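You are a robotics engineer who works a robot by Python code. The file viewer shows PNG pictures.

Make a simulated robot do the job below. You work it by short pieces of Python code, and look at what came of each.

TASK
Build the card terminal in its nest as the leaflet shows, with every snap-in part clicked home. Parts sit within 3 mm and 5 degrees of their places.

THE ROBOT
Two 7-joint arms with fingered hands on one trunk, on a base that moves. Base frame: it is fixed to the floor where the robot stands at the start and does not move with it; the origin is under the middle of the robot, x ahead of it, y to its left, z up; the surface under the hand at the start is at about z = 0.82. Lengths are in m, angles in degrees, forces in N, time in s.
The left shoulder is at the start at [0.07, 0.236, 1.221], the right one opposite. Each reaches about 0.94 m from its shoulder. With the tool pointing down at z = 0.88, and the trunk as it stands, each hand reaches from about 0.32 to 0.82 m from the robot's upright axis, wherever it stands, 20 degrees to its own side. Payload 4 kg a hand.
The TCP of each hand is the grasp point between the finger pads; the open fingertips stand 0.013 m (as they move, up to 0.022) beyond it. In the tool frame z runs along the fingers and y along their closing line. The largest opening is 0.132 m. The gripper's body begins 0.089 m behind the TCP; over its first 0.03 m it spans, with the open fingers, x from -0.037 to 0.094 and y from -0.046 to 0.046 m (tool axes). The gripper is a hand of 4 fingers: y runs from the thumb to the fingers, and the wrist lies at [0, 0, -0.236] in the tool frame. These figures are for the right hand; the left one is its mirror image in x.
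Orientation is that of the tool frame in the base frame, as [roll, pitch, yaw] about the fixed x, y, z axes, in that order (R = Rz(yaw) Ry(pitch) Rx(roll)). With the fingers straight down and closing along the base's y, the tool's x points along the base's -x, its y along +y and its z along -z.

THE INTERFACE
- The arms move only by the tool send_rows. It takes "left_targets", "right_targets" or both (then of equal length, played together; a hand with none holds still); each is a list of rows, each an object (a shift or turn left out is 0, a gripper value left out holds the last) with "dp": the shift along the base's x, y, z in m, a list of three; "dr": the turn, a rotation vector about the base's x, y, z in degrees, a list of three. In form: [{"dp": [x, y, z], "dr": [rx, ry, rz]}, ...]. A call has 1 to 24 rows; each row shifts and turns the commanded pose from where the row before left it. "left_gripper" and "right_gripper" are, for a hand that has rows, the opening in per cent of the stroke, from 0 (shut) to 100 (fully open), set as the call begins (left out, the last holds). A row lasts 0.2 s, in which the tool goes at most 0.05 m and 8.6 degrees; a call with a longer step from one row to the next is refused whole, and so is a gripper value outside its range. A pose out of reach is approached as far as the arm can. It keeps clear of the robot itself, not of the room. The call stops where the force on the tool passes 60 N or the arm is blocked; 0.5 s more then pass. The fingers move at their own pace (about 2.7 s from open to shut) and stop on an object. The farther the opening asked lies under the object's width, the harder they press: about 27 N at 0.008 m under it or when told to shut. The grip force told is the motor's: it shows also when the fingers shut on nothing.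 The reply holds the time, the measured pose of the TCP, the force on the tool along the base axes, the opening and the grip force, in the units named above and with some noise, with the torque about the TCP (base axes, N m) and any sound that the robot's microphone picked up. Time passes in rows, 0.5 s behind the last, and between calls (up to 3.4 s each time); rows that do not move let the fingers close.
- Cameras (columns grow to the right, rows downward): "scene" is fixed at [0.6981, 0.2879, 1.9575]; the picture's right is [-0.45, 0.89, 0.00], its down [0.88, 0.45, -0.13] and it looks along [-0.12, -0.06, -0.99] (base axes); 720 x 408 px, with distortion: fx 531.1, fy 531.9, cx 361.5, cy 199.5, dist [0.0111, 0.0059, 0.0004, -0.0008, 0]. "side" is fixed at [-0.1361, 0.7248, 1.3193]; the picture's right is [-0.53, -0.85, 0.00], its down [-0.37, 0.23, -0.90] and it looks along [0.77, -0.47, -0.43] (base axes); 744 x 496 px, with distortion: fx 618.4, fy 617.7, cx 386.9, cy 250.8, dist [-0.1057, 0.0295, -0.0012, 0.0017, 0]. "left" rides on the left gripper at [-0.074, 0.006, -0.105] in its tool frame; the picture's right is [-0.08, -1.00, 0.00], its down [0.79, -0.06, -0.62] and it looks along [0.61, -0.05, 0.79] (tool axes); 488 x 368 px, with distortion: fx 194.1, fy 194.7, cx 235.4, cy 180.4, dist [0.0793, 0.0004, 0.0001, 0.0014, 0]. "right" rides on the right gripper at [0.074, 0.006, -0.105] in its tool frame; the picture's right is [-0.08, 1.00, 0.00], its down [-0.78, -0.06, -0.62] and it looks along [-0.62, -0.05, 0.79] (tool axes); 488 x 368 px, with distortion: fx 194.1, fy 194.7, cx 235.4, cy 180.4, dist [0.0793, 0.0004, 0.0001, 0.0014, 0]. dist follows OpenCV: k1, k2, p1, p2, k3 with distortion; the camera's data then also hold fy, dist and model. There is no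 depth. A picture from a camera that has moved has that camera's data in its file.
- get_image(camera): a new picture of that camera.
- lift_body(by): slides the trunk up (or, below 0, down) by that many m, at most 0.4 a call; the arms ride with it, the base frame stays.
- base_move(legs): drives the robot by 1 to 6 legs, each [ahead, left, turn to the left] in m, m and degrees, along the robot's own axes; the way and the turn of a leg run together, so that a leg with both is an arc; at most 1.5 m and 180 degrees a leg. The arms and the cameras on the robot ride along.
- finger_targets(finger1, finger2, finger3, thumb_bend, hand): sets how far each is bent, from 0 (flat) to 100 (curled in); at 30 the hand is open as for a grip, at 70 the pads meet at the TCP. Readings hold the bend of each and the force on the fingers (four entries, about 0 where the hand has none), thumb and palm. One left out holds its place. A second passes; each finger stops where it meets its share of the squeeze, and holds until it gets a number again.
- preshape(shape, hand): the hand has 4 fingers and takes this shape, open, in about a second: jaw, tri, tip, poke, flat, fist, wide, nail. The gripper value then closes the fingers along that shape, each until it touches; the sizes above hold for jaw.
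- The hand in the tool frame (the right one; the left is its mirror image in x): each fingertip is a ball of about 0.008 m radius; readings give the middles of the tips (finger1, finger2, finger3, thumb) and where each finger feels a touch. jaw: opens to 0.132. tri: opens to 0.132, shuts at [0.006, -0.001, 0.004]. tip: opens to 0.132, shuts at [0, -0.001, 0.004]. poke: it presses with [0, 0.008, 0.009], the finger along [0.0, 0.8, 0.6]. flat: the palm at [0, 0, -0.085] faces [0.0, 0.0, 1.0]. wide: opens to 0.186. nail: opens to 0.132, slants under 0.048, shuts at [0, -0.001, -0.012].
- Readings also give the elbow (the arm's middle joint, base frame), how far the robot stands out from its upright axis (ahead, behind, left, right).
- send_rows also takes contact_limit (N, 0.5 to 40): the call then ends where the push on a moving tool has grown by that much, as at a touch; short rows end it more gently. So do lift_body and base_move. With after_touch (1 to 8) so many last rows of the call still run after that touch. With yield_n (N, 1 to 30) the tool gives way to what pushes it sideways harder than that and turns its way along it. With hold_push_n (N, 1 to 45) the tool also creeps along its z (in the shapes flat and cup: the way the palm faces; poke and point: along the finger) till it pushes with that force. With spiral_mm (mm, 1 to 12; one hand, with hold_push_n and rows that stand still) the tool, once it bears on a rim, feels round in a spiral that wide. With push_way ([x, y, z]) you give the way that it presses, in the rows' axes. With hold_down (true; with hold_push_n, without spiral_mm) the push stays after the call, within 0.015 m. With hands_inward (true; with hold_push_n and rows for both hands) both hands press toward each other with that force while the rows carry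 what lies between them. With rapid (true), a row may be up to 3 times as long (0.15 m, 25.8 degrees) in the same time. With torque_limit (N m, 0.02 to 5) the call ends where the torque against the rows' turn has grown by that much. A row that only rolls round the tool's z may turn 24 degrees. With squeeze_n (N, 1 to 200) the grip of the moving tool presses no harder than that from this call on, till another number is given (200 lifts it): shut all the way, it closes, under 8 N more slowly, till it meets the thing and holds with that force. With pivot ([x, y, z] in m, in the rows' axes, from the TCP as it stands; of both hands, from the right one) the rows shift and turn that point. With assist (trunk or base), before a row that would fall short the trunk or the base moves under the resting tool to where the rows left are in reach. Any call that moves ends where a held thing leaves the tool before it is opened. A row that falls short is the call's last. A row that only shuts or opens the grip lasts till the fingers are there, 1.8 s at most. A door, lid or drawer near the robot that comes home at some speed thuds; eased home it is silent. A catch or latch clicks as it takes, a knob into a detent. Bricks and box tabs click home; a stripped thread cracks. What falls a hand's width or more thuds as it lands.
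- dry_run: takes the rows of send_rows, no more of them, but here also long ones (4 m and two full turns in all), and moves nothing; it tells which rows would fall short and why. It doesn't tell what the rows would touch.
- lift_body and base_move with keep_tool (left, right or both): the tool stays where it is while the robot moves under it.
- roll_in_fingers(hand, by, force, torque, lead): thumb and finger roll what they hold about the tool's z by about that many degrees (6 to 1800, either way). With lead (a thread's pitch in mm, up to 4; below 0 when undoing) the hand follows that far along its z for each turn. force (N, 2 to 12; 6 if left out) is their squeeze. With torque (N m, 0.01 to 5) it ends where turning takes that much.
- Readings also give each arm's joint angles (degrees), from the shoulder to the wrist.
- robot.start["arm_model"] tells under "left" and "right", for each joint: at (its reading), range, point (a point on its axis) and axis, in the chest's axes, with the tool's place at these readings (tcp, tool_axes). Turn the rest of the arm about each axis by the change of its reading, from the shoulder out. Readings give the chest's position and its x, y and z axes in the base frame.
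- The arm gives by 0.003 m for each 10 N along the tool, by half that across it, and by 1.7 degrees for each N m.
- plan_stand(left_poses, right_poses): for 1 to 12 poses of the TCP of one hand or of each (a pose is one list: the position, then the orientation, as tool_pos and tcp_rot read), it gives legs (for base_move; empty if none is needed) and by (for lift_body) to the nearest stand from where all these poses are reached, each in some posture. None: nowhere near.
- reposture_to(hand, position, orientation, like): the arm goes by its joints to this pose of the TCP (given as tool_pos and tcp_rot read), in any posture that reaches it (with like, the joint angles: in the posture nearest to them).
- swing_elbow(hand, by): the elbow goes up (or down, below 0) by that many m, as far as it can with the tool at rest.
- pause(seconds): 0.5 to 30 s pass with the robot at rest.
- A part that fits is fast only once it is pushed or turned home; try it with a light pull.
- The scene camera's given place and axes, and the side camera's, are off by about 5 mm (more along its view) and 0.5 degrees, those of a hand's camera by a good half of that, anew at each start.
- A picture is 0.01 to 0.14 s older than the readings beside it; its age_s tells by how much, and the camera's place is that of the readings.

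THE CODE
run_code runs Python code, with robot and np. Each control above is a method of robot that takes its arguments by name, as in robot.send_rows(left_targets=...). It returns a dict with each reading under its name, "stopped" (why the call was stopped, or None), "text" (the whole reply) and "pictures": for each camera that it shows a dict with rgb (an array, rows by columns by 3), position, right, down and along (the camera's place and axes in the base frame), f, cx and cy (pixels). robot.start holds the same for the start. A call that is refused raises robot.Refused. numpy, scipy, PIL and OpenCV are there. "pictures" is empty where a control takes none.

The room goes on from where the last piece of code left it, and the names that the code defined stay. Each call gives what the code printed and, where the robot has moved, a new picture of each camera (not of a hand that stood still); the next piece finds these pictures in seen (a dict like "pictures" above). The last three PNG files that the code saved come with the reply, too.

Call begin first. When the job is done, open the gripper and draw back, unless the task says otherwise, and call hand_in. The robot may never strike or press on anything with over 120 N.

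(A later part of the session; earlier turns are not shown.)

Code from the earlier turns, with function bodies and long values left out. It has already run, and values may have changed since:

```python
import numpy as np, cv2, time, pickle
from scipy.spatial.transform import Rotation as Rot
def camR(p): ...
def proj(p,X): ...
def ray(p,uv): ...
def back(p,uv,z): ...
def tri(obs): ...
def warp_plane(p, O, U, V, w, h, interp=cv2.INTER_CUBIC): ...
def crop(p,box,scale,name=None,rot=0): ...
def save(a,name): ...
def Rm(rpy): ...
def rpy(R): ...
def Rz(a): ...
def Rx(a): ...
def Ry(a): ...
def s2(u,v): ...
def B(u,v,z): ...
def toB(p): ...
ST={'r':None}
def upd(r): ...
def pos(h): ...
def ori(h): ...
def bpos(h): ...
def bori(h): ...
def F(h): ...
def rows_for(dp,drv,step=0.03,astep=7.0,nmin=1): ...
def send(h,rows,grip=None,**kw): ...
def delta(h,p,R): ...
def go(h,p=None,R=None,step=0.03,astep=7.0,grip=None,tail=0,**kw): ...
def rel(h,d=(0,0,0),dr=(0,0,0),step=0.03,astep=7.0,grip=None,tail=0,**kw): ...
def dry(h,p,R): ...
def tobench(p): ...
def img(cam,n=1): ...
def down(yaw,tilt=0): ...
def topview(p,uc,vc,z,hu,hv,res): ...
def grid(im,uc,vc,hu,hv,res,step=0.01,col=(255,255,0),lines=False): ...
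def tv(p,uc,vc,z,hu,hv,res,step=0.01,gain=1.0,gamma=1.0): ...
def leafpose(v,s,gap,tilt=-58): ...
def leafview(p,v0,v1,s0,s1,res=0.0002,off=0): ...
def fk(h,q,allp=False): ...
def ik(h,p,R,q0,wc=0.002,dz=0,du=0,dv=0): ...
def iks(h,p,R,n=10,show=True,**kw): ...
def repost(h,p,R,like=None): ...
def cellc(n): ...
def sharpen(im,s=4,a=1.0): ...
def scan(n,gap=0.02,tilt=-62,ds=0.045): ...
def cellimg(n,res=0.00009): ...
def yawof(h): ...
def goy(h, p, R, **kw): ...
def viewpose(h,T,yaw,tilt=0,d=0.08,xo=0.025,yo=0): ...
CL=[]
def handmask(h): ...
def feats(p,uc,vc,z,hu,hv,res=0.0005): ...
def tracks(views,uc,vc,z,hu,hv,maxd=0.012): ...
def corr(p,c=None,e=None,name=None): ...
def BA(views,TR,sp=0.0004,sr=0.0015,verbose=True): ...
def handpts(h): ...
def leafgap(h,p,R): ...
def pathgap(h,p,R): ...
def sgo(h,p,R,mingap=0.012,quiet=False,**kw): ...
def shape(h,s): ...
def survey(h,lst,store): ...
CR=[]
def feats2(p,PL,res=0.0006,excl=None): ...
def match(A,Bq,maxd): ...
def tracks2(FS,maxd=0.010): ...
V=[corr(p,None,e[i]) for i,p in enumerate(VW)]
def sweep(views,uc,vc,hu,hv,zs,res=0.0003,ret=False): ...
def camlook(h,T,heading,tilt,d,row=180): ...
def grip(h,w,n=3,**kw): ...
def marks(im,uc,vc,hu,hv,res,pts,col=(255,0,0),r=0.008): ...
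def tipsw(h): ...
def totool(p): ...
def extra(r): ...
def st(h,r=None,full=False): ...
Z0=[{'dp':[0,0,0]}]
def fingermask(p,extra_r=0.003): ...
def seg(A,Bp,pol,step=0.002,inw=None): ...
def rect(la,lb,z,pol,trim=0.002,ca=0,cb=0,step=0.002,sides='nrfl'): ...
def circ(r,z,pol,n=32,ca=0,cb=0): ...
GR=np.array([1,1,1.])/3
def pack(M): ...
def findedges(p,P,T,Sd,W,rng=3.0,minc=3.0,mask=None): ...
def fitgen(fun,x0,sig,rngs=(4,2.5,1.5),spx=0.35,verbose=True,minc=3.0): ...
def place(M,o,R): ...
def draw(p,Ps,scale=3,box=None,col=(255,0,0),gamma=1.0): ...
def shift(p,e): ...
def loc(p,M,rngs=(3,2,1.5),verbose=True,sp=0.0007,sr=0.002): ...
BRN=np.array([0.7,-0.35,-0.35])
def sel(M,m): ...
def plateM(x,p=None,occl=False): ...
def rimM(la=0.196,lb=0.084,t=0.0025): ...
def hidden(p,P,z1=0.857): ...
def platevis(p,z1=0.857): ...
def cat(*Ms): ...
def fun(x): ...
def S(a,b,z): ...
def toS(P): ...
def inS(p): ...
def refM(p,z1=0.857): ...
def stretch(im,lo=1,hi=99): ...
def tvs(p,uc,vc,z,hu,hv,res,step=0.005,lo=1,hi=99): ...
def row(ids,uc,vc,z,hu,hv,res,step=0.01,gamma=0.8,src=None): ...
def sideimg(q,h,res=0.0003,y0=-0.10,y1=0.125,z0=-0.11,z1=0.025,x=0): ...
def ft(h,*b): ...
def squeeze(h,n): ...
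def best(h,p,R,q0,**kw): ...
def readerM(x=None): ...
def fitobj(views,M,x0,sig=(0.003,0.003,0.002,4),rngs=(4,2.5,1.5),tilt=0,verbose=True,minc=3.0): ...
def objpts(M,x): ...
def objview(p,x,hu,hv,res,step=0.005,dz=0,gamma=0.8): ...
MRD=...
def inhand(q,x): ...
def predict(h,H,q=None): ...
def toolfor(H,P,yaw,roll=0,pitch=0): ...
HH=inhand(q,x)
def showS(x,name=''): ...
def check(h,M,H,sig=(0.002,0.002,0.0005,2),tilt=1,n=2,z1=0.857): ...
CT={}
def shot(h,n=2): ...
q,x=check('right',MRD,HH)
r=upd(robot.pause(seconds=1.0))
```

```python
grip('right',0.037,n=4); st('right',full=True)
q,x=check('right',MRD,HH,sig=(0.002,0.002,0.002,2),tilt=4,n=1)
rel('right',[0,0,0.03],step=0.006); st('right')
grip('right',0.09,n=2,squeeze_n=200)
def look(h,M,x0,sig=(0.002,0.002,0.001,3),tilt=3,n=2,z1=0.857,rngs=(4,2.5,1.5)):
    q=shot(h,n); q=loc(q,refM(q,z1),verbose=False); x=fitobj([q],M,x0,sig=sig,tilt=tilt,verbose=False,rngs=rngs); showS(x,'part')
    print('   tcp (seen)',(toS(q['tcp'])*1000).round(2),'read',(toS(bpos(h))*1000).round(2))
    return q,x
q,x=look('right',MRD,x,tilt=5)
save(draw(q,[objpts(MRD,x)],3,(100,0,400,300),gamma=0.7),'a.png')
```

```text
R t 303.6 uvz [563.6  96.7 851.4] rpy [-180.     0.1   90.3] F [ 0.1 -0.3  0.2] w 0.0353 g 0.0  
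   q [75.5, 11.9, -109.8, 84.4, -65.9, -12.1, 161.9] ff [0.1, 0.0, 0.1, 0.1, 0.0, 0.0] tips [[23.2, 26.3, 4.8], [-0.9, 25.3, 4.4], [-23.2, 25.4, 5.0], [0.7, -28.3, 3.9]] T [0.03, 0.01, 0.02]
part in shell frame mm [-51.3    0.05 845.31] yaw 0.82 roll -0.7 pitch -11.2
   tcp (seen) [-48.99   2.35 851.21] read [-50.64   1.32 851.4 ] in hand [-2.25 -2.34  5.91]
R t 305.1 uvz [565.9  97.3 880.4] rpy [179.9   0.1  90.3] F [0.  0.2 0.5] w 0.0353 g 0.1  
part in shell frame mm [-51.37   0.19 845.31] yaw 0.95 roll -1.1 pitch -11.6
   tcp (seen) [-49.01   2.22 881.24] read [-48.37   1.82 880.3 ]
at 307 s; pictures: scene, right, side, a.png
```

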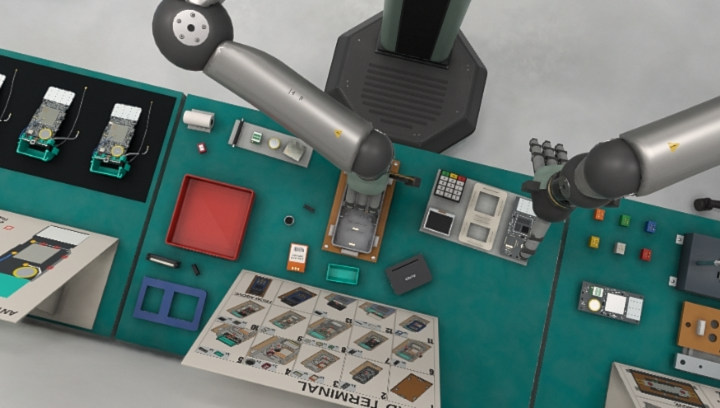

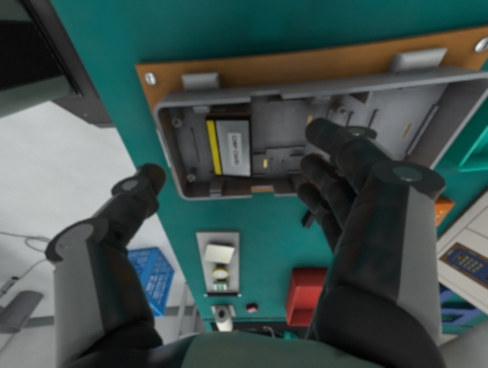

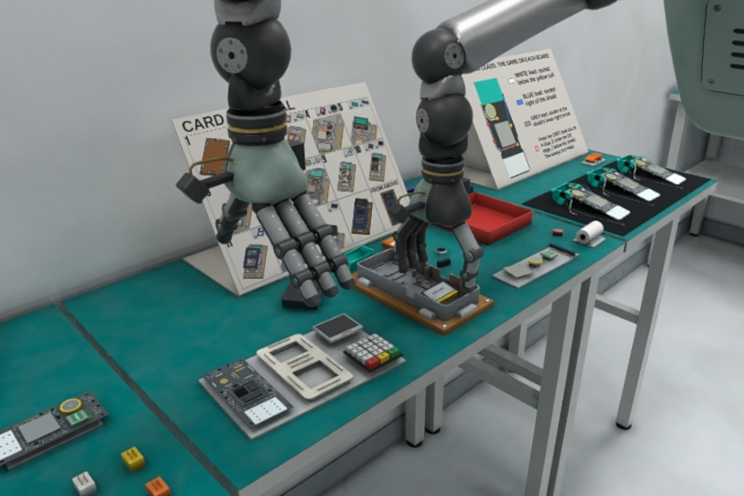

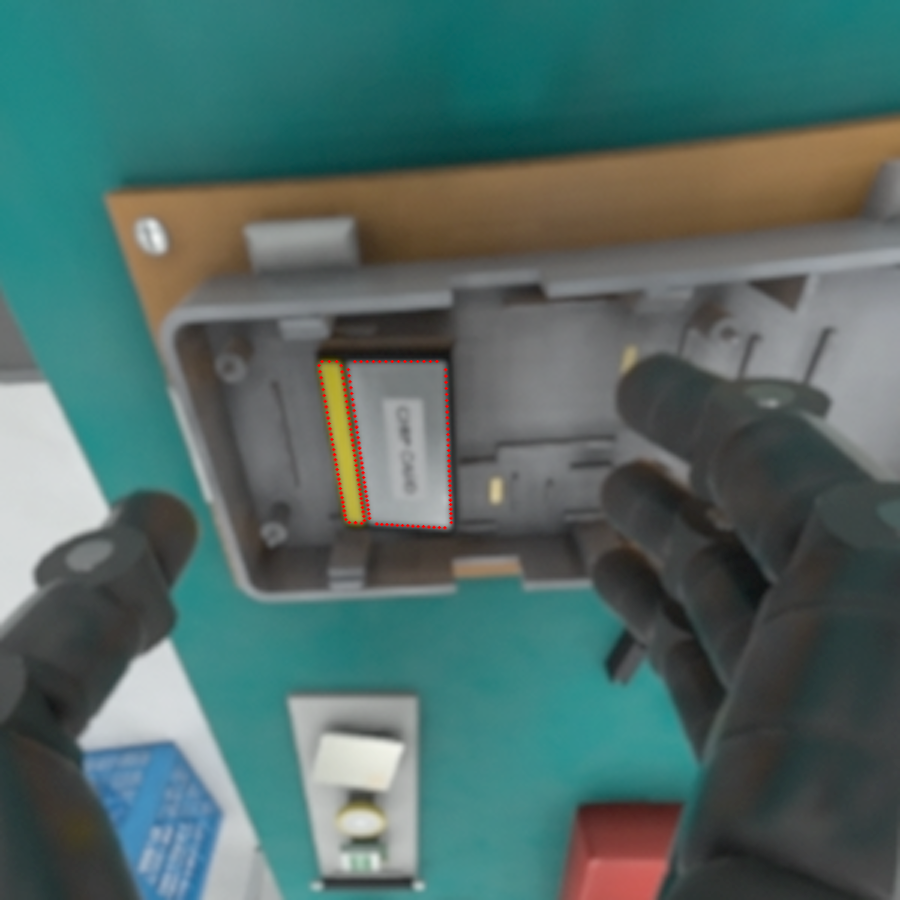

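```python
def seenerr(h,q): return q['tcp']-bpos(h)
def moveS(h,q,target,**kw):
    """move relative from the pose that was seen in view q"""
    return rel(h,np.array(target)-q['tcp'],**kw)
print(ST['r']['right_fingertips'])
moveS('right',q,S(-0.075,0.0,0.868),step=0.01); st('right')
q,x=look('right',MRD,x,tilt=3)
moveS('right',q,S(-0.075,0.0,0.853),step=0.003,contact_limit=2.5); st('right')
q,x=look('right',MRD,x,tilt=3)
rel('right',[-0.009,0,0],step=0.0015,contact_limit=3); st('right')
q,x=look('right',MRD,np.r_[S(-0.056,0,0.8445),x[3],0,-9],sig=(0.003,0.002,0.001,3),tilt=3)
save(draw(q,[objpts(MRD,x)],3,(100,0,400,300),gamma=0.7),'a.png')
```

```text
[[0.0232, 0.0514, 0.0063], [0.0004, 0.0518, 0.0063], [-0.0227, 0.0529, 0.0052], [-0.0003, -0.0554, 0.003]]
R t 307.7 uvz [538.2  94.7 868.2] rpy [179.9   0.1  90.3] F [-1.   0.6  0.2] w 0.0866 g 0.0  
part in shell frame mm [-51.19  -0.32 844.49] yaw 0.70 roll -1.1 pitch -11.4
   tcp (seen) [-75.64  -0.14 868.42] read [-75.97  -0.87 868.2 ]
R t 309.3 uvz [539.2  94.8 852.2] rpy [-179.9    0.1   90.4] F [ 0.8 -0.5  0.3] w 0.0866 g 0.1  
part in shell frame mm [-51.16  -0.97 843.54] yaw 0.89 roll -1.6 pitch -11.8
   tcp (seen) [-74.42  -0.89 851.42] read [-75.03  -0.78 852.2 ]
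R t 310.8 uvz [529.2  95.  852.1] rpy [180.    0.1  90.3] F [-0.3  0.9  0.2] w 0.0866 g 0.1  
part in shell frame mm [-55.78  -0.36 843.82] yaw 1.82 roll -0.7 pitch -9.7
   tcp (seen) [-83.31  -0.01 852.34] read [-84.95  -0.65 852.1 ]
at 311 s; pictures: scene, right, side, a.png
```

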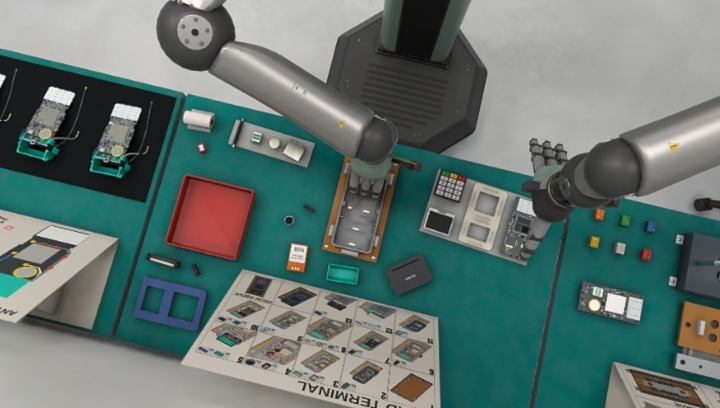

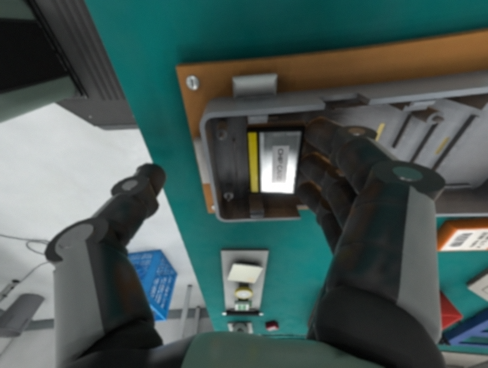

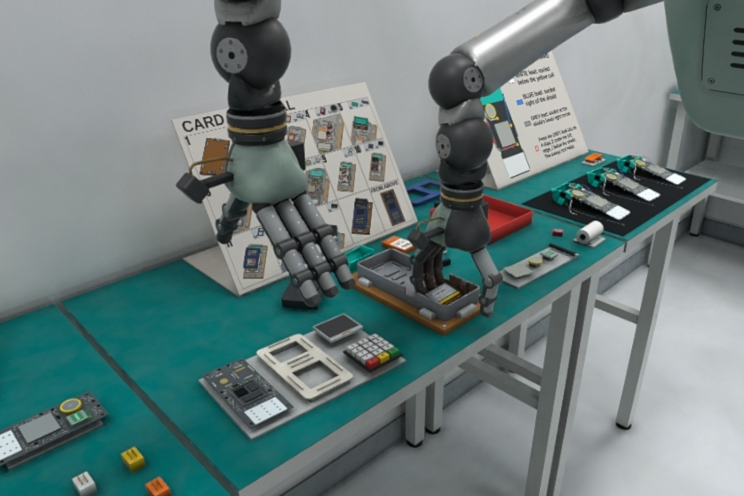

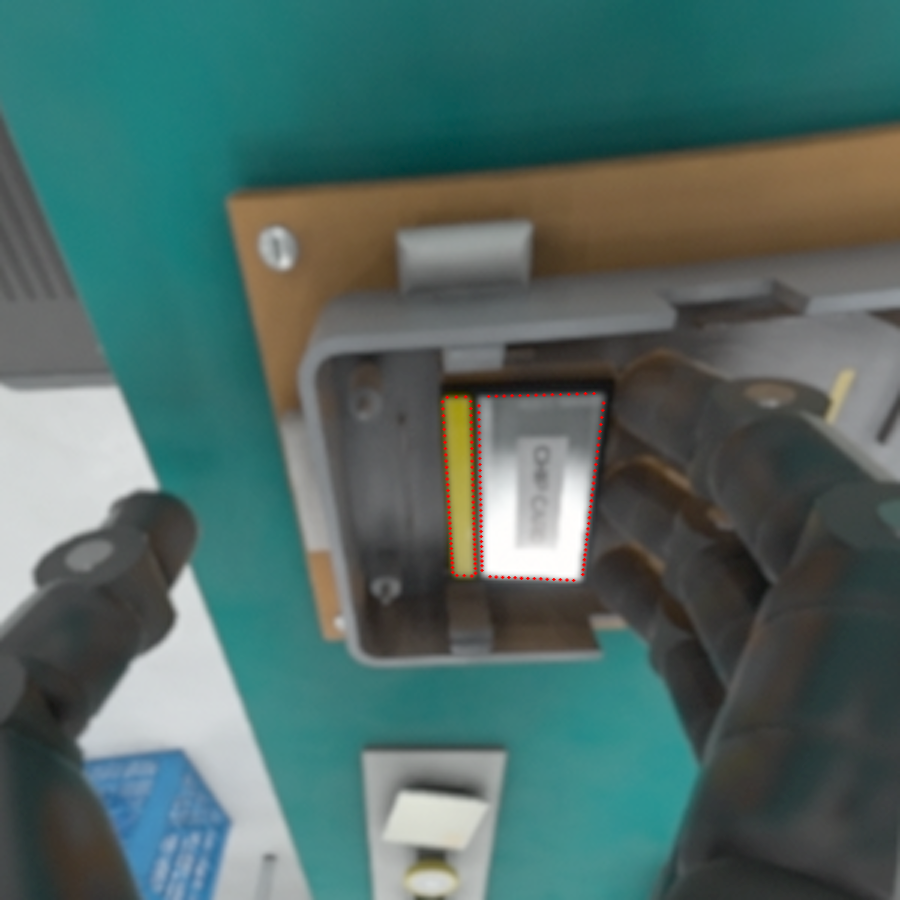

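```python
rel('right',[-0.0065,0,-0.0003],step=0.001,contact_limit=3); st('right')
q,x=look('right',MRD,np.r_[S(-0.062,0,0.8435),x[3],0,-7],sig=(0.003,0.002,0.001,3),tilt=5)
rel('right',[-0.003,0,0],step=0.001,contact_limit=3); st('right')
q,x=look('right',MRD,np.r_[S(-0.063,0,0.8425),x[3],0,-3],sig=(0.003,0.002,0.001,3),tilt=5)
save(draw(q,[objpts(MRD,x)],3,(100,0,400,300),gamma=0.7),'a.png')
```

```text
R t 312.4 uvz [524.   95.2 854. ] rpy [180.    0.1  90.3] F [ 0.3 -0.1  0.4] w 0.0867 g 0.0  
part in shell frame mm [-61.65  -0.26 843.24] yaw 1.73 roll -0.7 pitch -7.2
   tcp (seen) [-89.38   0.15 852.88] read [-90.24  -0.47 854.  ]
R t 313.4 uvz [519.9  94.8 852.5] rpy [-179.9    0.1   90.3] F [-0.5  1.1  0.7] w 0.0867 g 0.0  
part in shell frame mm [-63.77  -0.76 841.5 ] yaw -0.24 roll -1.0 pitch 0.6
   tcp (seen) [-92.6   -0.46 852.5 ] read [-94.33  -0.86 852.5 ]
at 313 s; pictures: scene, right, side, a.png
```

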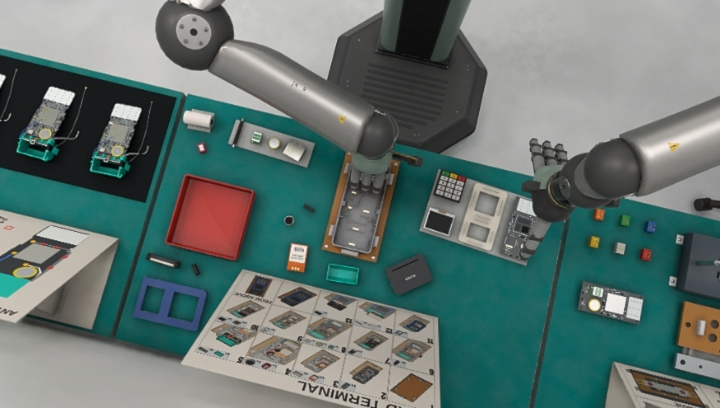

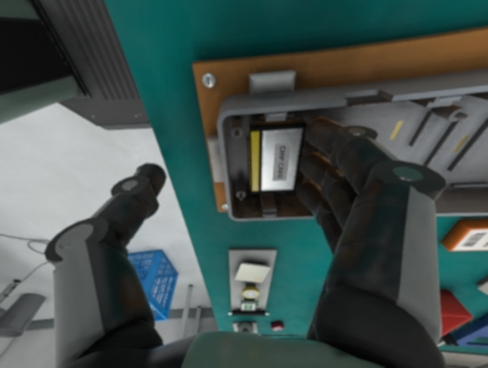

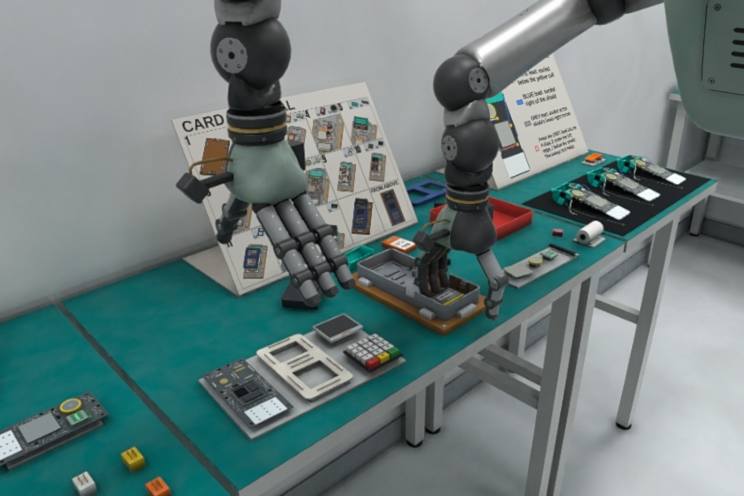

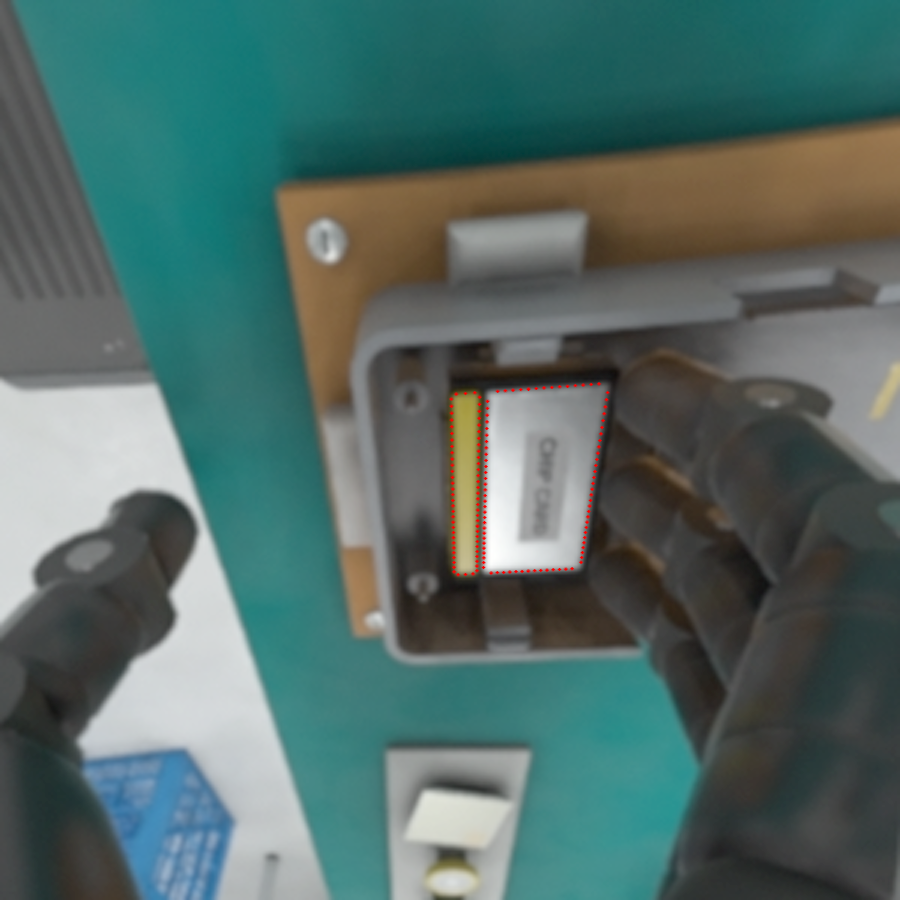

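```python
rel('right',[0.002,0,0.004]); rel('right',[0,0,0.035],step=0.01)
shape('right','poke'); upd(robot.pause(seconds=0.6)); st('right',full=True)
sgo('right',S(-0.062,0,0.868),down(92))
q,x=look('right',MRD,x,tilt=2)
moveS('right',q,S(-0.062,0,0.862)); 
rel('right',[0,0,-0.012],step=0.002,contact_limit=3); st('right',full=True)
for f in (8,15):
    r=send('right',Z0*6,hold_push_n=f); st('right',full=True)
    if extra(r): break
```

```text
R t 317.3 uvz [521.4  96.  889.5] rpy [180.    0.1  90.3] F [-0.2  0.7 -0.3] w 0.0001 g 0.0  
   q [78.0, 15.2, -107.4, 97.9, -71.2, -14.5, 171.6] ff [0.0, 0.0, 0.0, 0.0, 0.0, 0.1] tips [[23.4, 10.8, -33.5], [0.3, 11.4, -32.5], [-23.7, 11.2, -32.8], [-0.5, 0.7, 3.4]] T [0.03, -0.02, 0.02]
R t 318.2 uvz [553.8  94.  870.3] rpy [-179.6    0.    92. ] F [-0.3  1.4  0. ] w 0.0001 g 0.0  
part in shell frame mm [-63.93  -0.45 841.76] yaw -0.03 roll -0.5 pitch -0.1
   tcp (seen) [-61.08   0.42 869.68] read [-60.41  -1.47 870.3 ]
R t 320.4 uvz [551.   94.8 857.2] rpy [-179.6    0.    92. ] F [-0.5  0.2  1.6] w 0.0001 g 0.0 STOP: stopped in row 5 (right hand): the force on the tool changed by as much as was asked; the comma ['heard: snap']
   q [75.2, 13.5, -108.7, 87.7, -67.2, -13.2, 161.7] ff [0.0, 0.0, 0.0, 0.1, 1.6, 0.0] tips [[23.4, 10.8, -33.5], [0.3, 11.4, -32.5], [-23.7, 11.2, -32.8], [-0.5, 0.7, 3.4]] T [0.01, 0.02, -0.04]
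R t 321.8 uvz [554.5  93.7 857.8] rpy [-179.6    0.    92. ] F [-3.   0.4  7.6] w 0.0001 g 0.0  
   q [75.2, 13.2, -108.7, 86.8, -67.1, -12.9, 161.0] ff [0.0, 0.0, 0.0, 0.0, 8.4, 0.1] tips [[23.4, 10.8, -33.5], [0.3, 11.4, -32.5], [-23.7, 11.2, -32.8], [-0.4, -0.3, 3.8]] T [-0.01, 0.02, 0.0]
R t 323.3 uvz [559.7  94.5 854.1] rpy [-179.6    0.    92. ] F [-4.3 -0.2 14.2] w 0.0001 g 0.0  
   q [75.2, 12.9, -108.6, 85.7, -66.9, -12.5, 160.3] ff [0.0, 0.1, 0.0, 0.0, 13.6, 0.0] tips [[23.4, 10.8, -33.5], [0.3, 11.4, -32.5], [-23.7, 11.2, -32.8], [0.1, 1.3, 2.7]] T [-0.01, -0.02, -0.04]
at 323 s; pictures: scene, right, side
```

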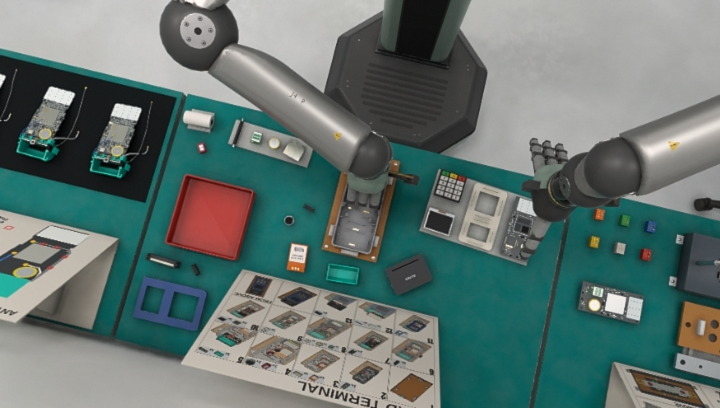

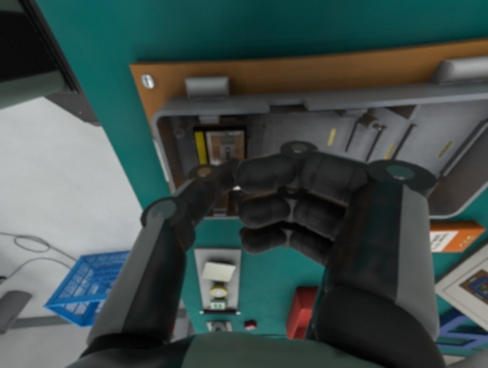

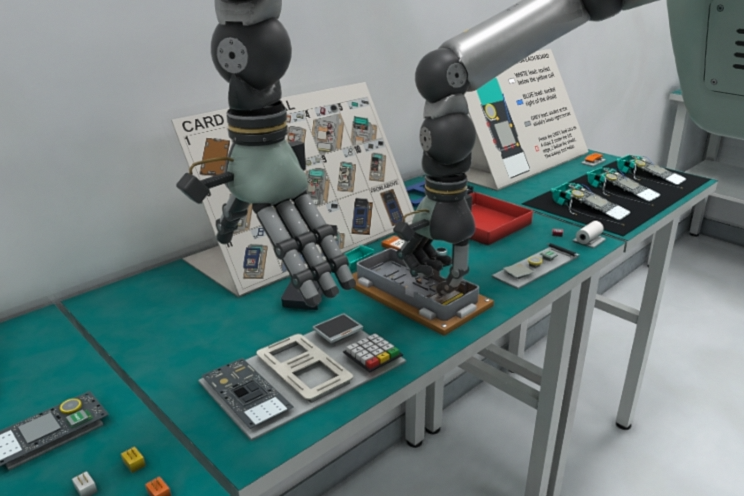

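```python
rel('right',[-0.004,0,0.008],step=0.004); rel('right',[0,0,0.04],step=0.01)
shape('right','jaw'); st('right')
q,x=look('right',MRD,x,tilt=2)
WHT=np.array([0,0.3,0.7])
MB=pack(rect(0.035,0.0325,0,WHT,ca=-0.0087,trim=0.002,step=0.0015)+rect(0.0555,0.0355,0,BRN,trim=0.003,step=0.0015,sides='f')+sum([rect(0.005,0.0035,0,np.array([0,0.5,0.5]),ca=0.0227,cb=b,trim=0.001,step=0.001) for b in (-0.006,0,0.006)],[]))
xb=fitobj([V[i] for i in (20,21,24,25,33)],MB,[0.7539,-0.010,0.8312,3.9])
save(np.hstack([objview(V[i],xb,0.034,0.024,0.0001) for i in (20,21,25)]),'a.png')
```

```text
R t 326.5 uvz [556.2  93.8 899. ] rpy [-179.6   -0.1   92.1] F [ 0.2  0.4 -0.1] w 0.1313 g 0.0  
part in shell frame mm [-63.44  -0.18 842.08] yaw 0.00 roll -0.6 pitch 0.1
   tcp (seen) [-57.16   0.   898.25] read [-58.    -1.71 899.  ]
  fit n 660 inl 0.99 med 0.20
  obj mm [754.07 -10.01 831.09] yaw,roll,pitch [ 4.37 -0.   -0.  ] sd [0.04 0.05 0.11] [0.12 0.   0.  ]
at 327 s; pictures: scene, right, side, a.png
```

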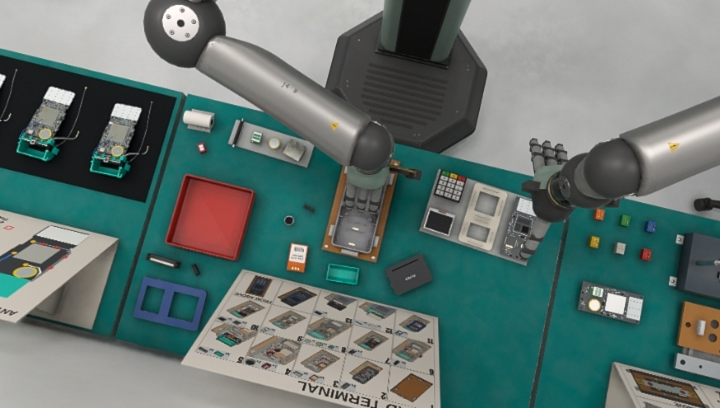

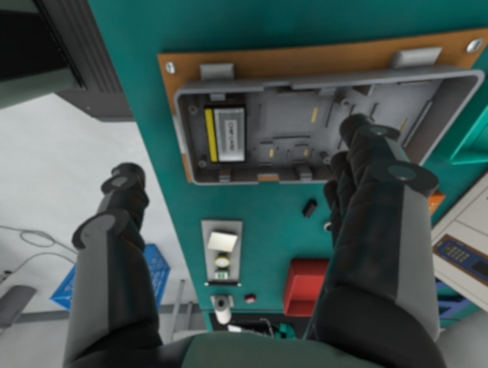

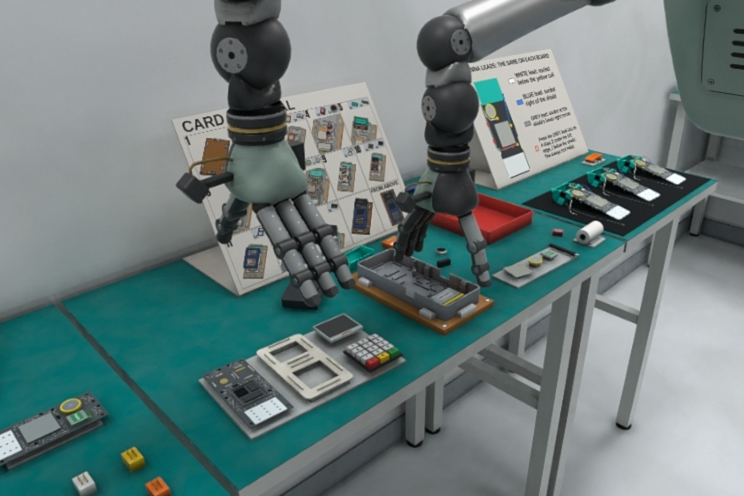

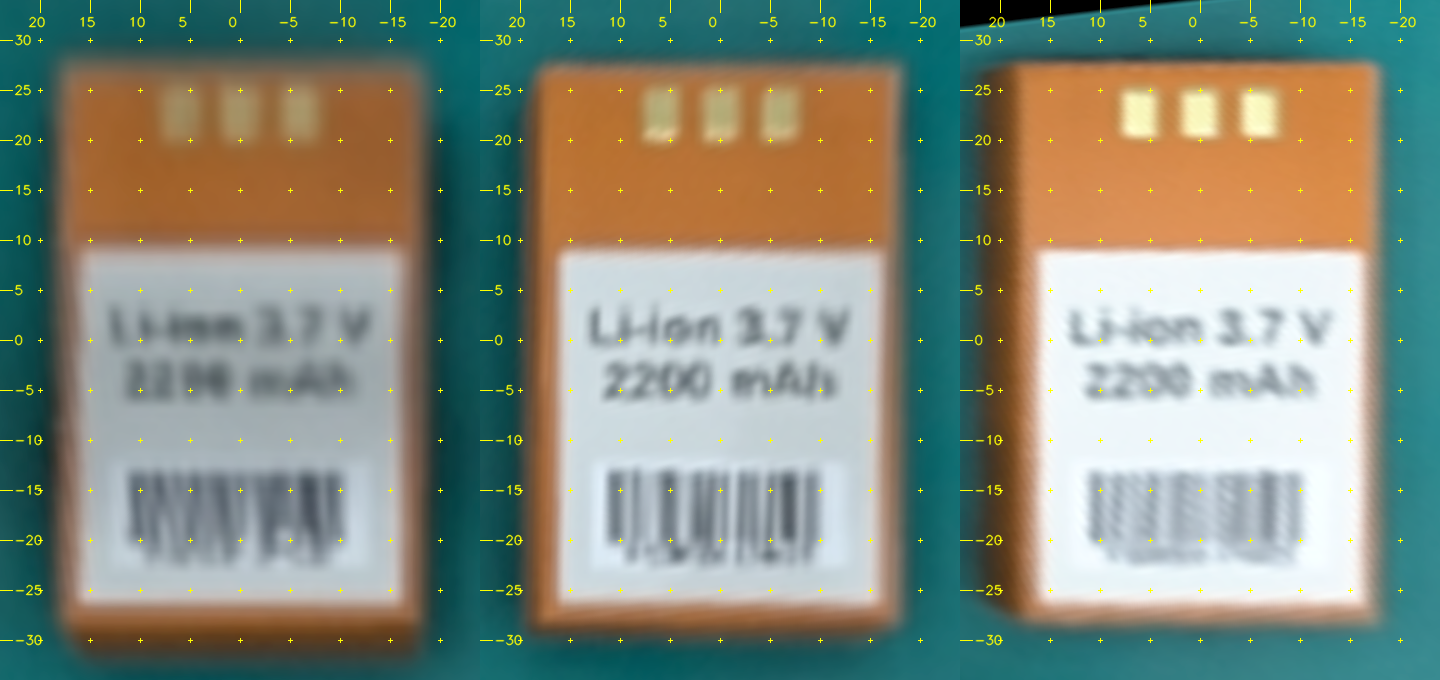

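```python
MB=pack(rect(0.0353,0.0325,0,WHT,ca=-0.0082,trim=0.002,step=0.0015)+rect(0.0558,0.0355,0,BRN,trim=0.003,step=0.0015,sides='f')+sum([rect(0.005,0.0035,0,np.array([0,0.5,0.5]),ca=0.0229,cb=b,trim=0.001,step=0.001) for b in (-0.006,0,0.006)],[]))
xb=fitobj([V[i] for i in (20,21,24,25,33)],MB,[0.7537,-0.010,0.8312,4.3])
sgo('right',[0.62,0.0,0.92],down(180),astep=8)
shape('right','tip'); grip('right',0.064,n=2)
sgo('right',[0.70,-0.01,0.91],down(270+xb[3]),astep=8)
print(pathgap('right',[xb[0]-0.003,xb[1],0.835],down(270+xb[3])))
sgo('right',[xb[0]-0.002,xb[1],0.855],down(270+xb[3]),step=0.015,mingap=0.004); st('right',full=True)
q=shot('right'); x=fitobj([q],MB,xb[:4],sig=(0.003,0.003,0.0005,2))
print('part in tool',inhand(q,x)[0]*1000, 'part - tcp',(x[:3]-q['tcp'])*1000)
save(draw(q,objpts(MB,x),4,(100,60,400,260)),'a.png')
```

```text
fit n 660 inl 0.96 med 0.16
  obj mm [753.59  -9.99 831.26] yaw,roll,pitch [ 4.34 -0.   -0.  ] sd [0.05 0.05 0.1 ] [0.13 0.   0.  ]
R t 329.4 uvz [621.1   0.5 920.8] rpy [179.7  -0.1 179.9] F [-0.3 -1.1  0.5] w 0.1319 g 0.1  
R t 335.9 uvz [699.   -9.8 908.1] rpy [-180.     0.1  -85.5] F [-0.3 -0.3  0.9] w 0.0643 g 0.1  
0.00489811243113401
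R t 338.1 uvz [750.8 -10.5 855.3] rpy [-179.9    0.   -85.5] F [-0.1  0.  -0.7] w 0.0643 g 0.0  
R t 338.1 uvz [750.8 -10.5 855.3] rpy [-179.9    0.   -85.5] F [-0.1  0.  -0.7] w 0.0643 g 0.0  
   q [80.3, 2.1, -129.8, 38.4, -54.6, 23.0, -47.2] ff [0.0, 0.0, 0.1, 0.0, 0.0, 0.1] tips [[23.0, 102.1, -12.1], [-0.1, 40.5, 4.6], [-23.5, 102.2, -12.0], [0.1, -41.8, 3.4]] T [0.02, -0.01, 0.01]
  fit n 132 inl 1.00 med 0.11
  obj mm [753.28 -10.35 832.21] yaw,roll,pitch [ 4.06  0.   -0.  ] sd [0.08 0.19 0.3 ] [0.24 0.   0.  ]
part in tool [ 0.829  -2.2258 24.2587] part - tcp [  2.3459  -0.5918 -24.2543]
at 338 s; pictures: scene, right, side, a.png
```

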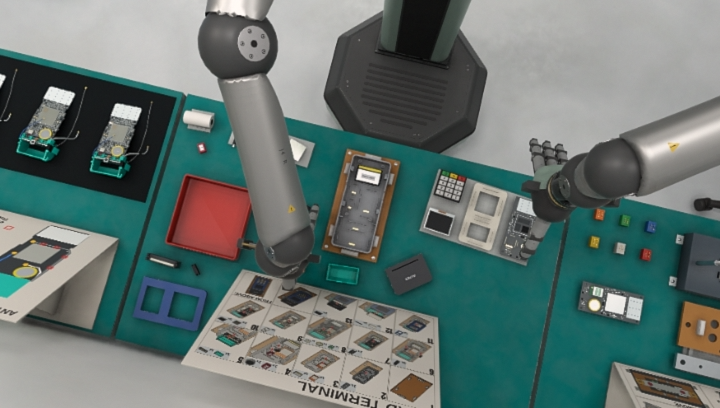

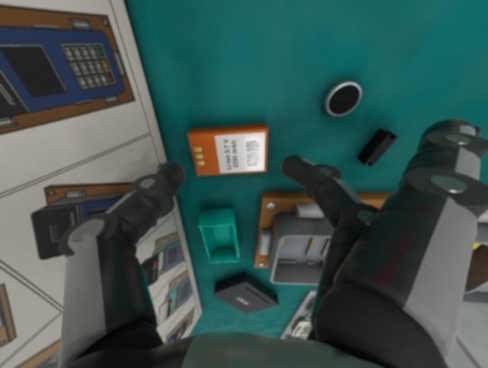

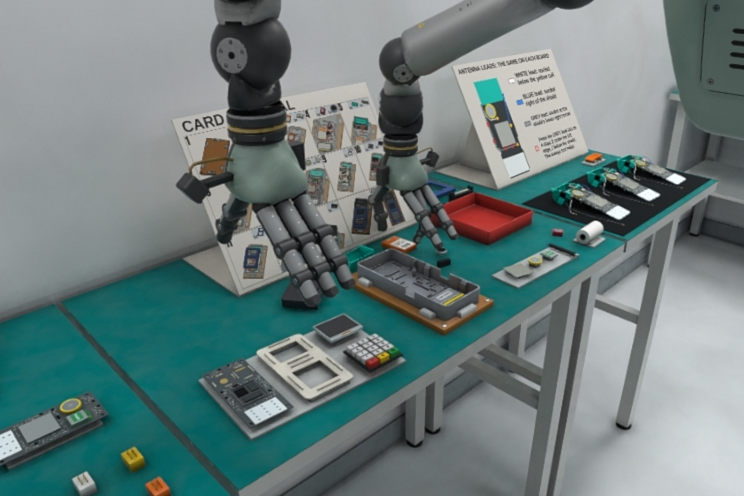

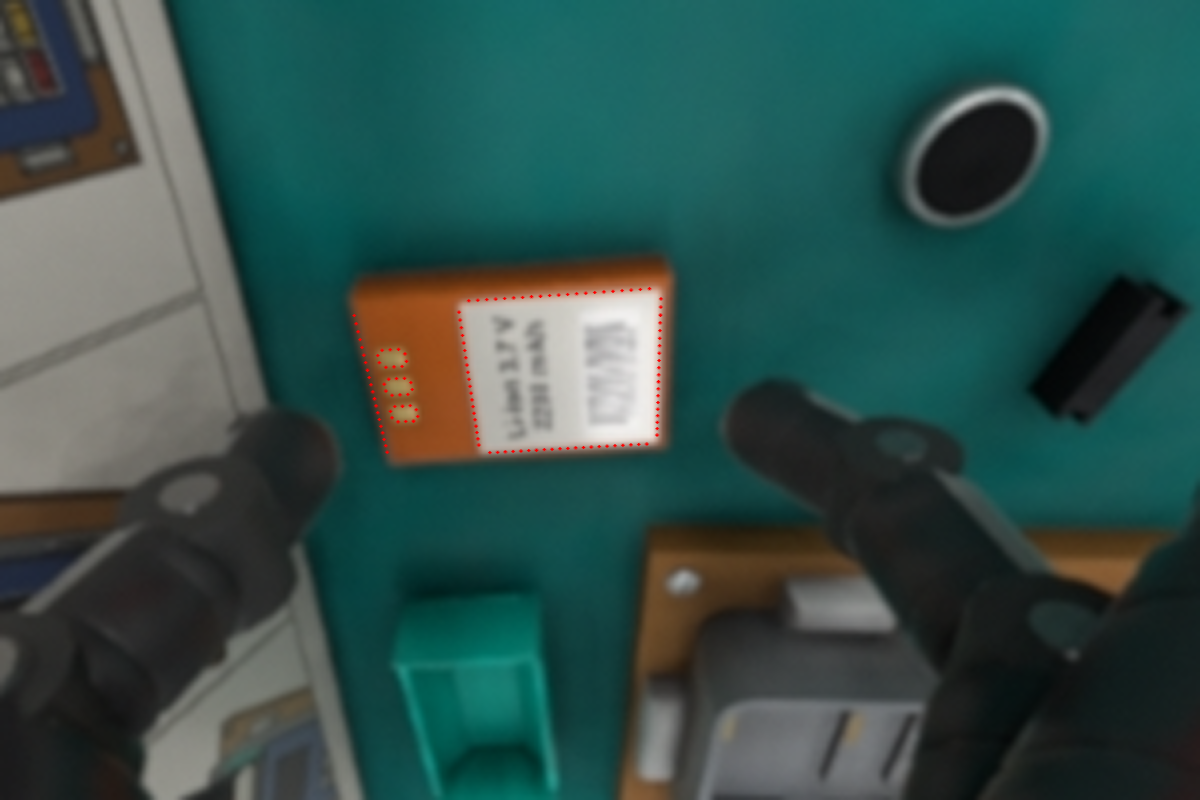

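```python
rel('right',[0.0004,-0.0005,-0.0205],step=0.003,contact_limit=2.5); st('right')
q=shot('right',1); x=fitobj([q],MB,xb[:4],sig=(0.003,0.003,0.0005,2),verbose=False); print('part in tool',inhand(q,x)[0]*1000)
grip('right',0,n=6,squeeze_n=8); st('right',full=True); print(ST['r'].get('right_touch'))
q=shot('right',2); x=fitobj([q],MB,xb[:4],sig=(0.003,0.003,0.0005,2),tilt=2,verbose=False); HH=inhand(q,x); print('part in tool',HH[0]*1000,x)
rel('right',[-0.004,0,0.015],step=0.004); st('right',full=True)
q=shot('right',2); x=fitobj([q],MB,predict('right',HH,q),sig=(0.002,0.002,0.0007,2),tilt=5); HH=inhand(q,x); print('part in tool',HH[0]*1000)
save(draw(q,objpts(MB,x),4,(100,60,400,260)),'a.png')
```

```text
R t 340.0 uvz [751.5 -10.7 834.7] rpy [-180.     0.1  -85.5] F [-0.4  1.  -0.8] w 0.0643 g 0.1  
part in tool [ 0.6152 -1.3482  3.0989]
R t 342.4 uvz [750.4  -9.9 835.4] rpy [180.    0.  -85.6] F [-0.3 -0.1  1.4] w 0.0507 g 8.1  
   q [76.8, -1.0, -132.9, 31.2, -52.9, 26.3, -48.2] ff [0.7, 7.2, 0.0, 0.0, 7.2, 0.1] tips [[22.7, 79.7, 1.7], [0.1, 33.2, 4.9], [-22.8, 77.7, 3.6], [0.6, -36.0, 4.3]] T [0.0, 0.04, -0.04]
[[0.0264, 0.0766, 0.0078], [0.0006, 0.0268, 0.005], None, [0.0001, -0.0288, 0.0049]]
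part in tool [-0.0895 -0.6685  4.0493] [ 0.7521 -0.0106  0.8317  4.1356  0.3388  0.7843]
R t 343.9 uvz [748.  -10.4 850.6] rpy [-179.9    0.1  -85.5] F [-0.8  0.1 -0.7] w 0.0507 g 8.0  
   q [79.8, 2.3, -129.5, 38.7, -54.4, 22.4, -47.2] ff [0.0, 7.2, 0.0, 0.1, 6.8, 0.0] tips [[22.8, 77.8, 3.3], [0.1, 33.2, 4.9], [-22.8, 77.7, 3.6], [0.6, -36.0, 4.3]] T [0.0, 0.0, 0.0]
  fit n 106 inl 0.99 med 0.09
  obj mm [748.65 -10.72 847.35] yaw,roll,pitch [4.24 0.13 0.97] sd [0.09 0.26 0.36] [0.39 0.52 0.64]
part in tool [ 0.1897 -0.6052  3.7572]
at 344 s; pictures: scene, right, side, a.png
```

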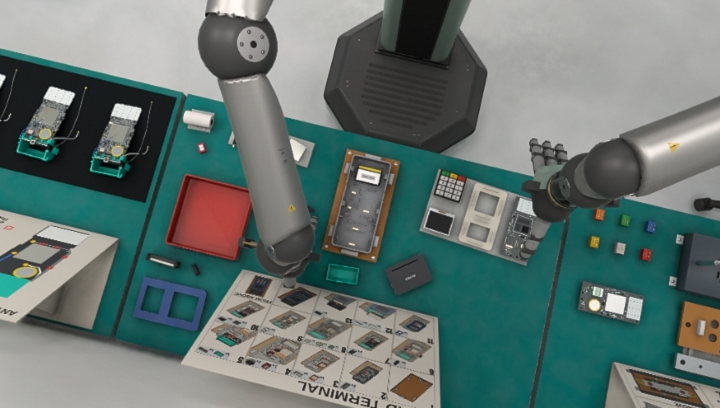

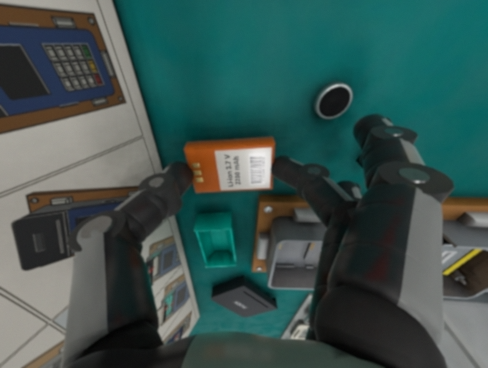

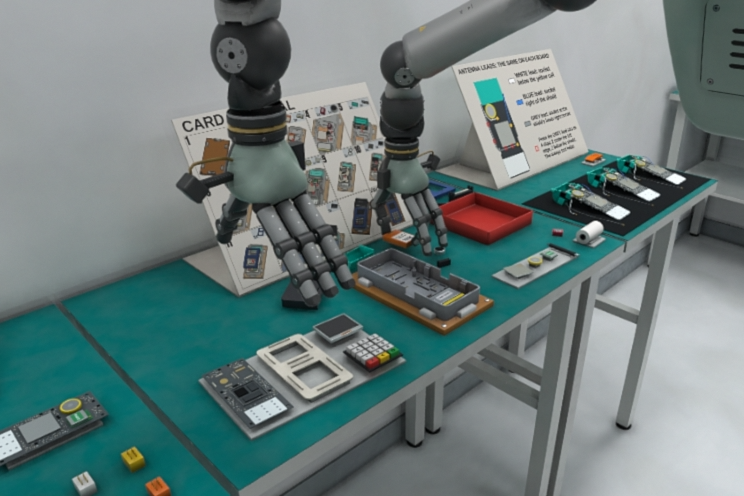

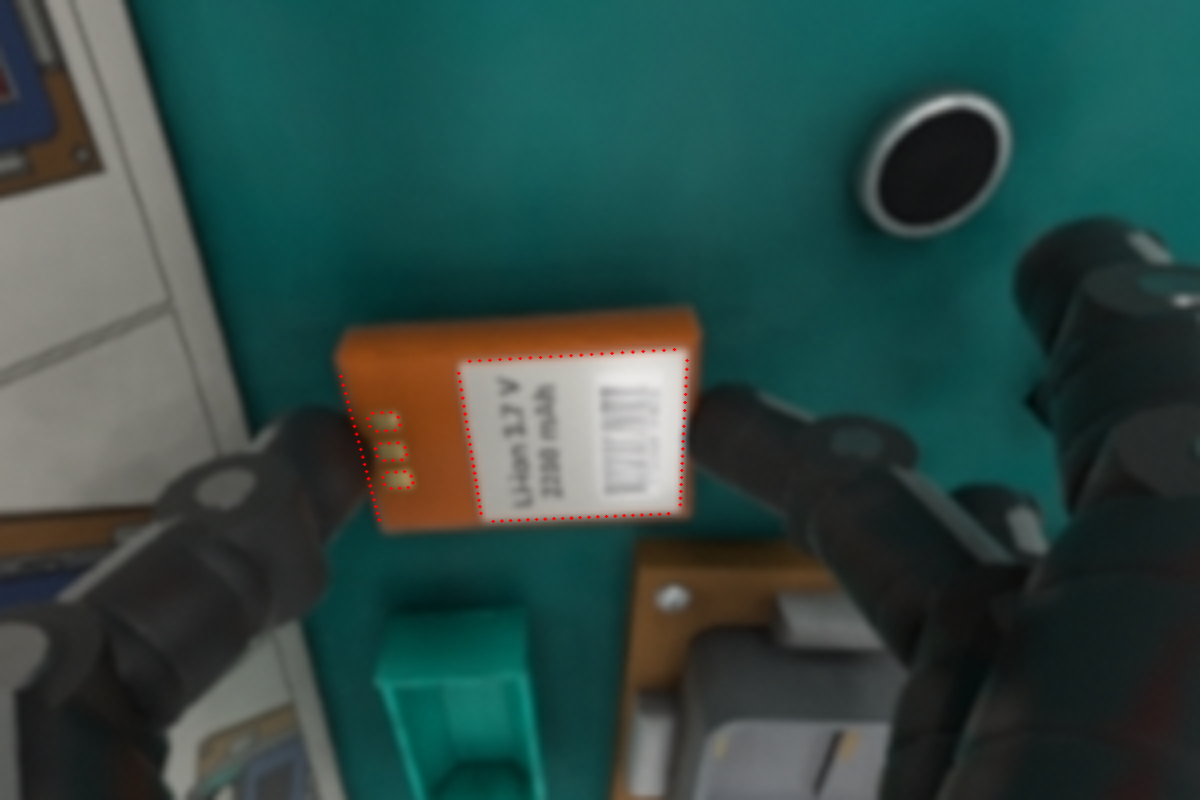

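```python
upd(robot.finger_targets(finger1=0,finger3=0,hand='right')); upd(robot.pause(seconds=1.0)); st('right',full=True); print(ST['r']['right_shape'],ST['r']['right_bend'])
q=shot('right',2); x=fitobj([q],MB,predict('right',HH,q),sig=(0.002,0.002,0.0007,2),tilt=5); HH=inhand(q,x); print('part in tool',HH[0]*1000)
MSP=pack(circ(0.0082,0,-GR,n=40))
xsp=fitobj([V[i] for i in (19,20,21,22,31,33)],MSP,[0.682,-0.0467,0.8285,0],sig=(0.002,0.002,0.002,0.001))
fitobj([q],MSP,xsp[:4],sig=(0.004,0.004,0.0005,0.001),rngs=(6,3,1.5))
```

```text
R t 345.8 uvz [748.  -10.7 850.6] rpy [-179.9    0.1  -85.5] F [ 0.4  0.7 -0.4] w 0.1166 g 7.3  
   q [79.8, 2.3, -129.6, 38.6, -54.4, 22.4, -47.2] ff [0.0, 7.2, 0.0, 0.1, 7.0, 0.1] tips [[23.0, 93.0, -5.5], [0.1, 33.2, 4.9], [-23.3, 93.4, -5.6], [0.6, -36.0, 4.3]] T [-0.02, 0.01, -0.02]
fingers [12.0, 55.0, 11.0, 54.0]
  fit n 106 inl 0.99 med 0.09
  obj mm [748.71 -11.01 847.45] yaw,roll,pitch [4.22 0.07 0.99] sd [0.09 0.25 0.36] [0.38 0.52 0.64]
part in tool [ 0.2556 -0.5973  3.6587]
  fit n 240 inl 0.89 med 0.20
  obj mm [682.03 -46.78 827.92] yaw,roll,pitch [-0.  0.  0.] sd [0.07 0.08 0.18] [0. 0. 0.]
  fit n 40 inl 0.88 med 0.18
  obj mm [686.29 -48.26 828.12] yaw,roll,pitch [0. 0. 0.] sd [0.26 0.16 0.47] [0. 0. 0.]
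at 346 s; pictures: scene, right, side
```

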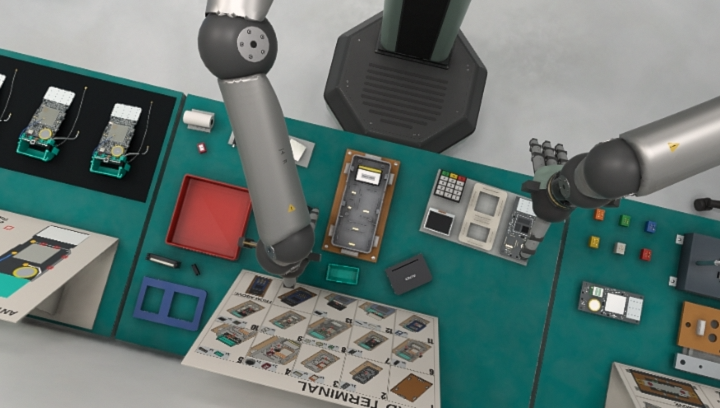

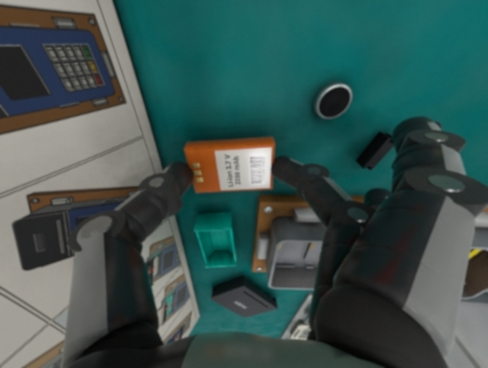

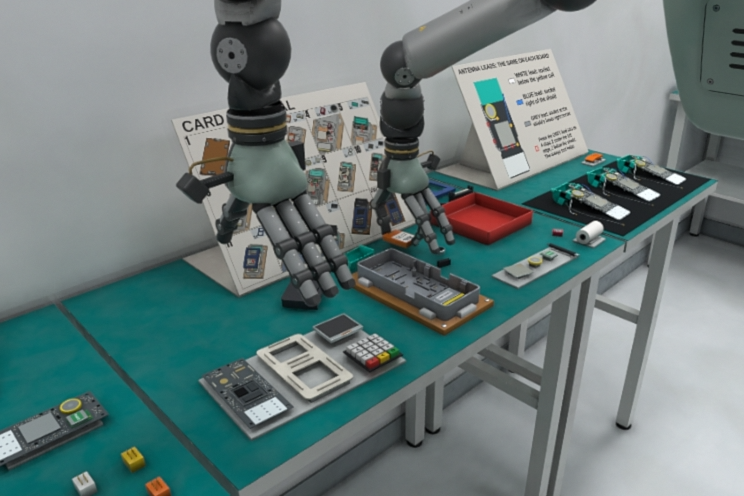

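```python
upd(robot.pause(seconds=2.0)); print(ST['r']['right_bend'],ST['r']['right_fingertips'])
upd(robot.finger_targets(finger1=0,finger3=0,hand='right')); upd(robot.pause(seconds=1.0)); st('right',full=True); print(ST['r']['right_shape'],ST['r']['right_bend'])
```

```text
[12.0, 55.0, 11.0, 54.0] [[0.023, 0.093, -0.0055], [0.0001, 0.0332, 0.0049], [-0.0233, 0.0934, -0.0056], [0.0006, -0.036, 0.0043]]
R t 349.7 uvz [748.  -10.7 850.6] rpy [-179.9    0.1  -85.5] F [ 1.   0.6 -0.7] w 0.1251 g 7.5  
   q [79.8, 2.3, -129.6, 38.6, -54.4, 22.4, -47.2] ff [0.1, 7.2, 0.0, 0.0, 6.9, 0.1] tips [[23.5, 100.4, -12.4], [0.1, 33.2, 4.9], [-22.9, 100.8, -11.1], [0.6, -36.0, 4.3]] T [-0.03, -0.03, -0.03]
fingers [3.0, 55.0, 3.0, 54.0]
at 350 s; pictures: scene, right, side
```

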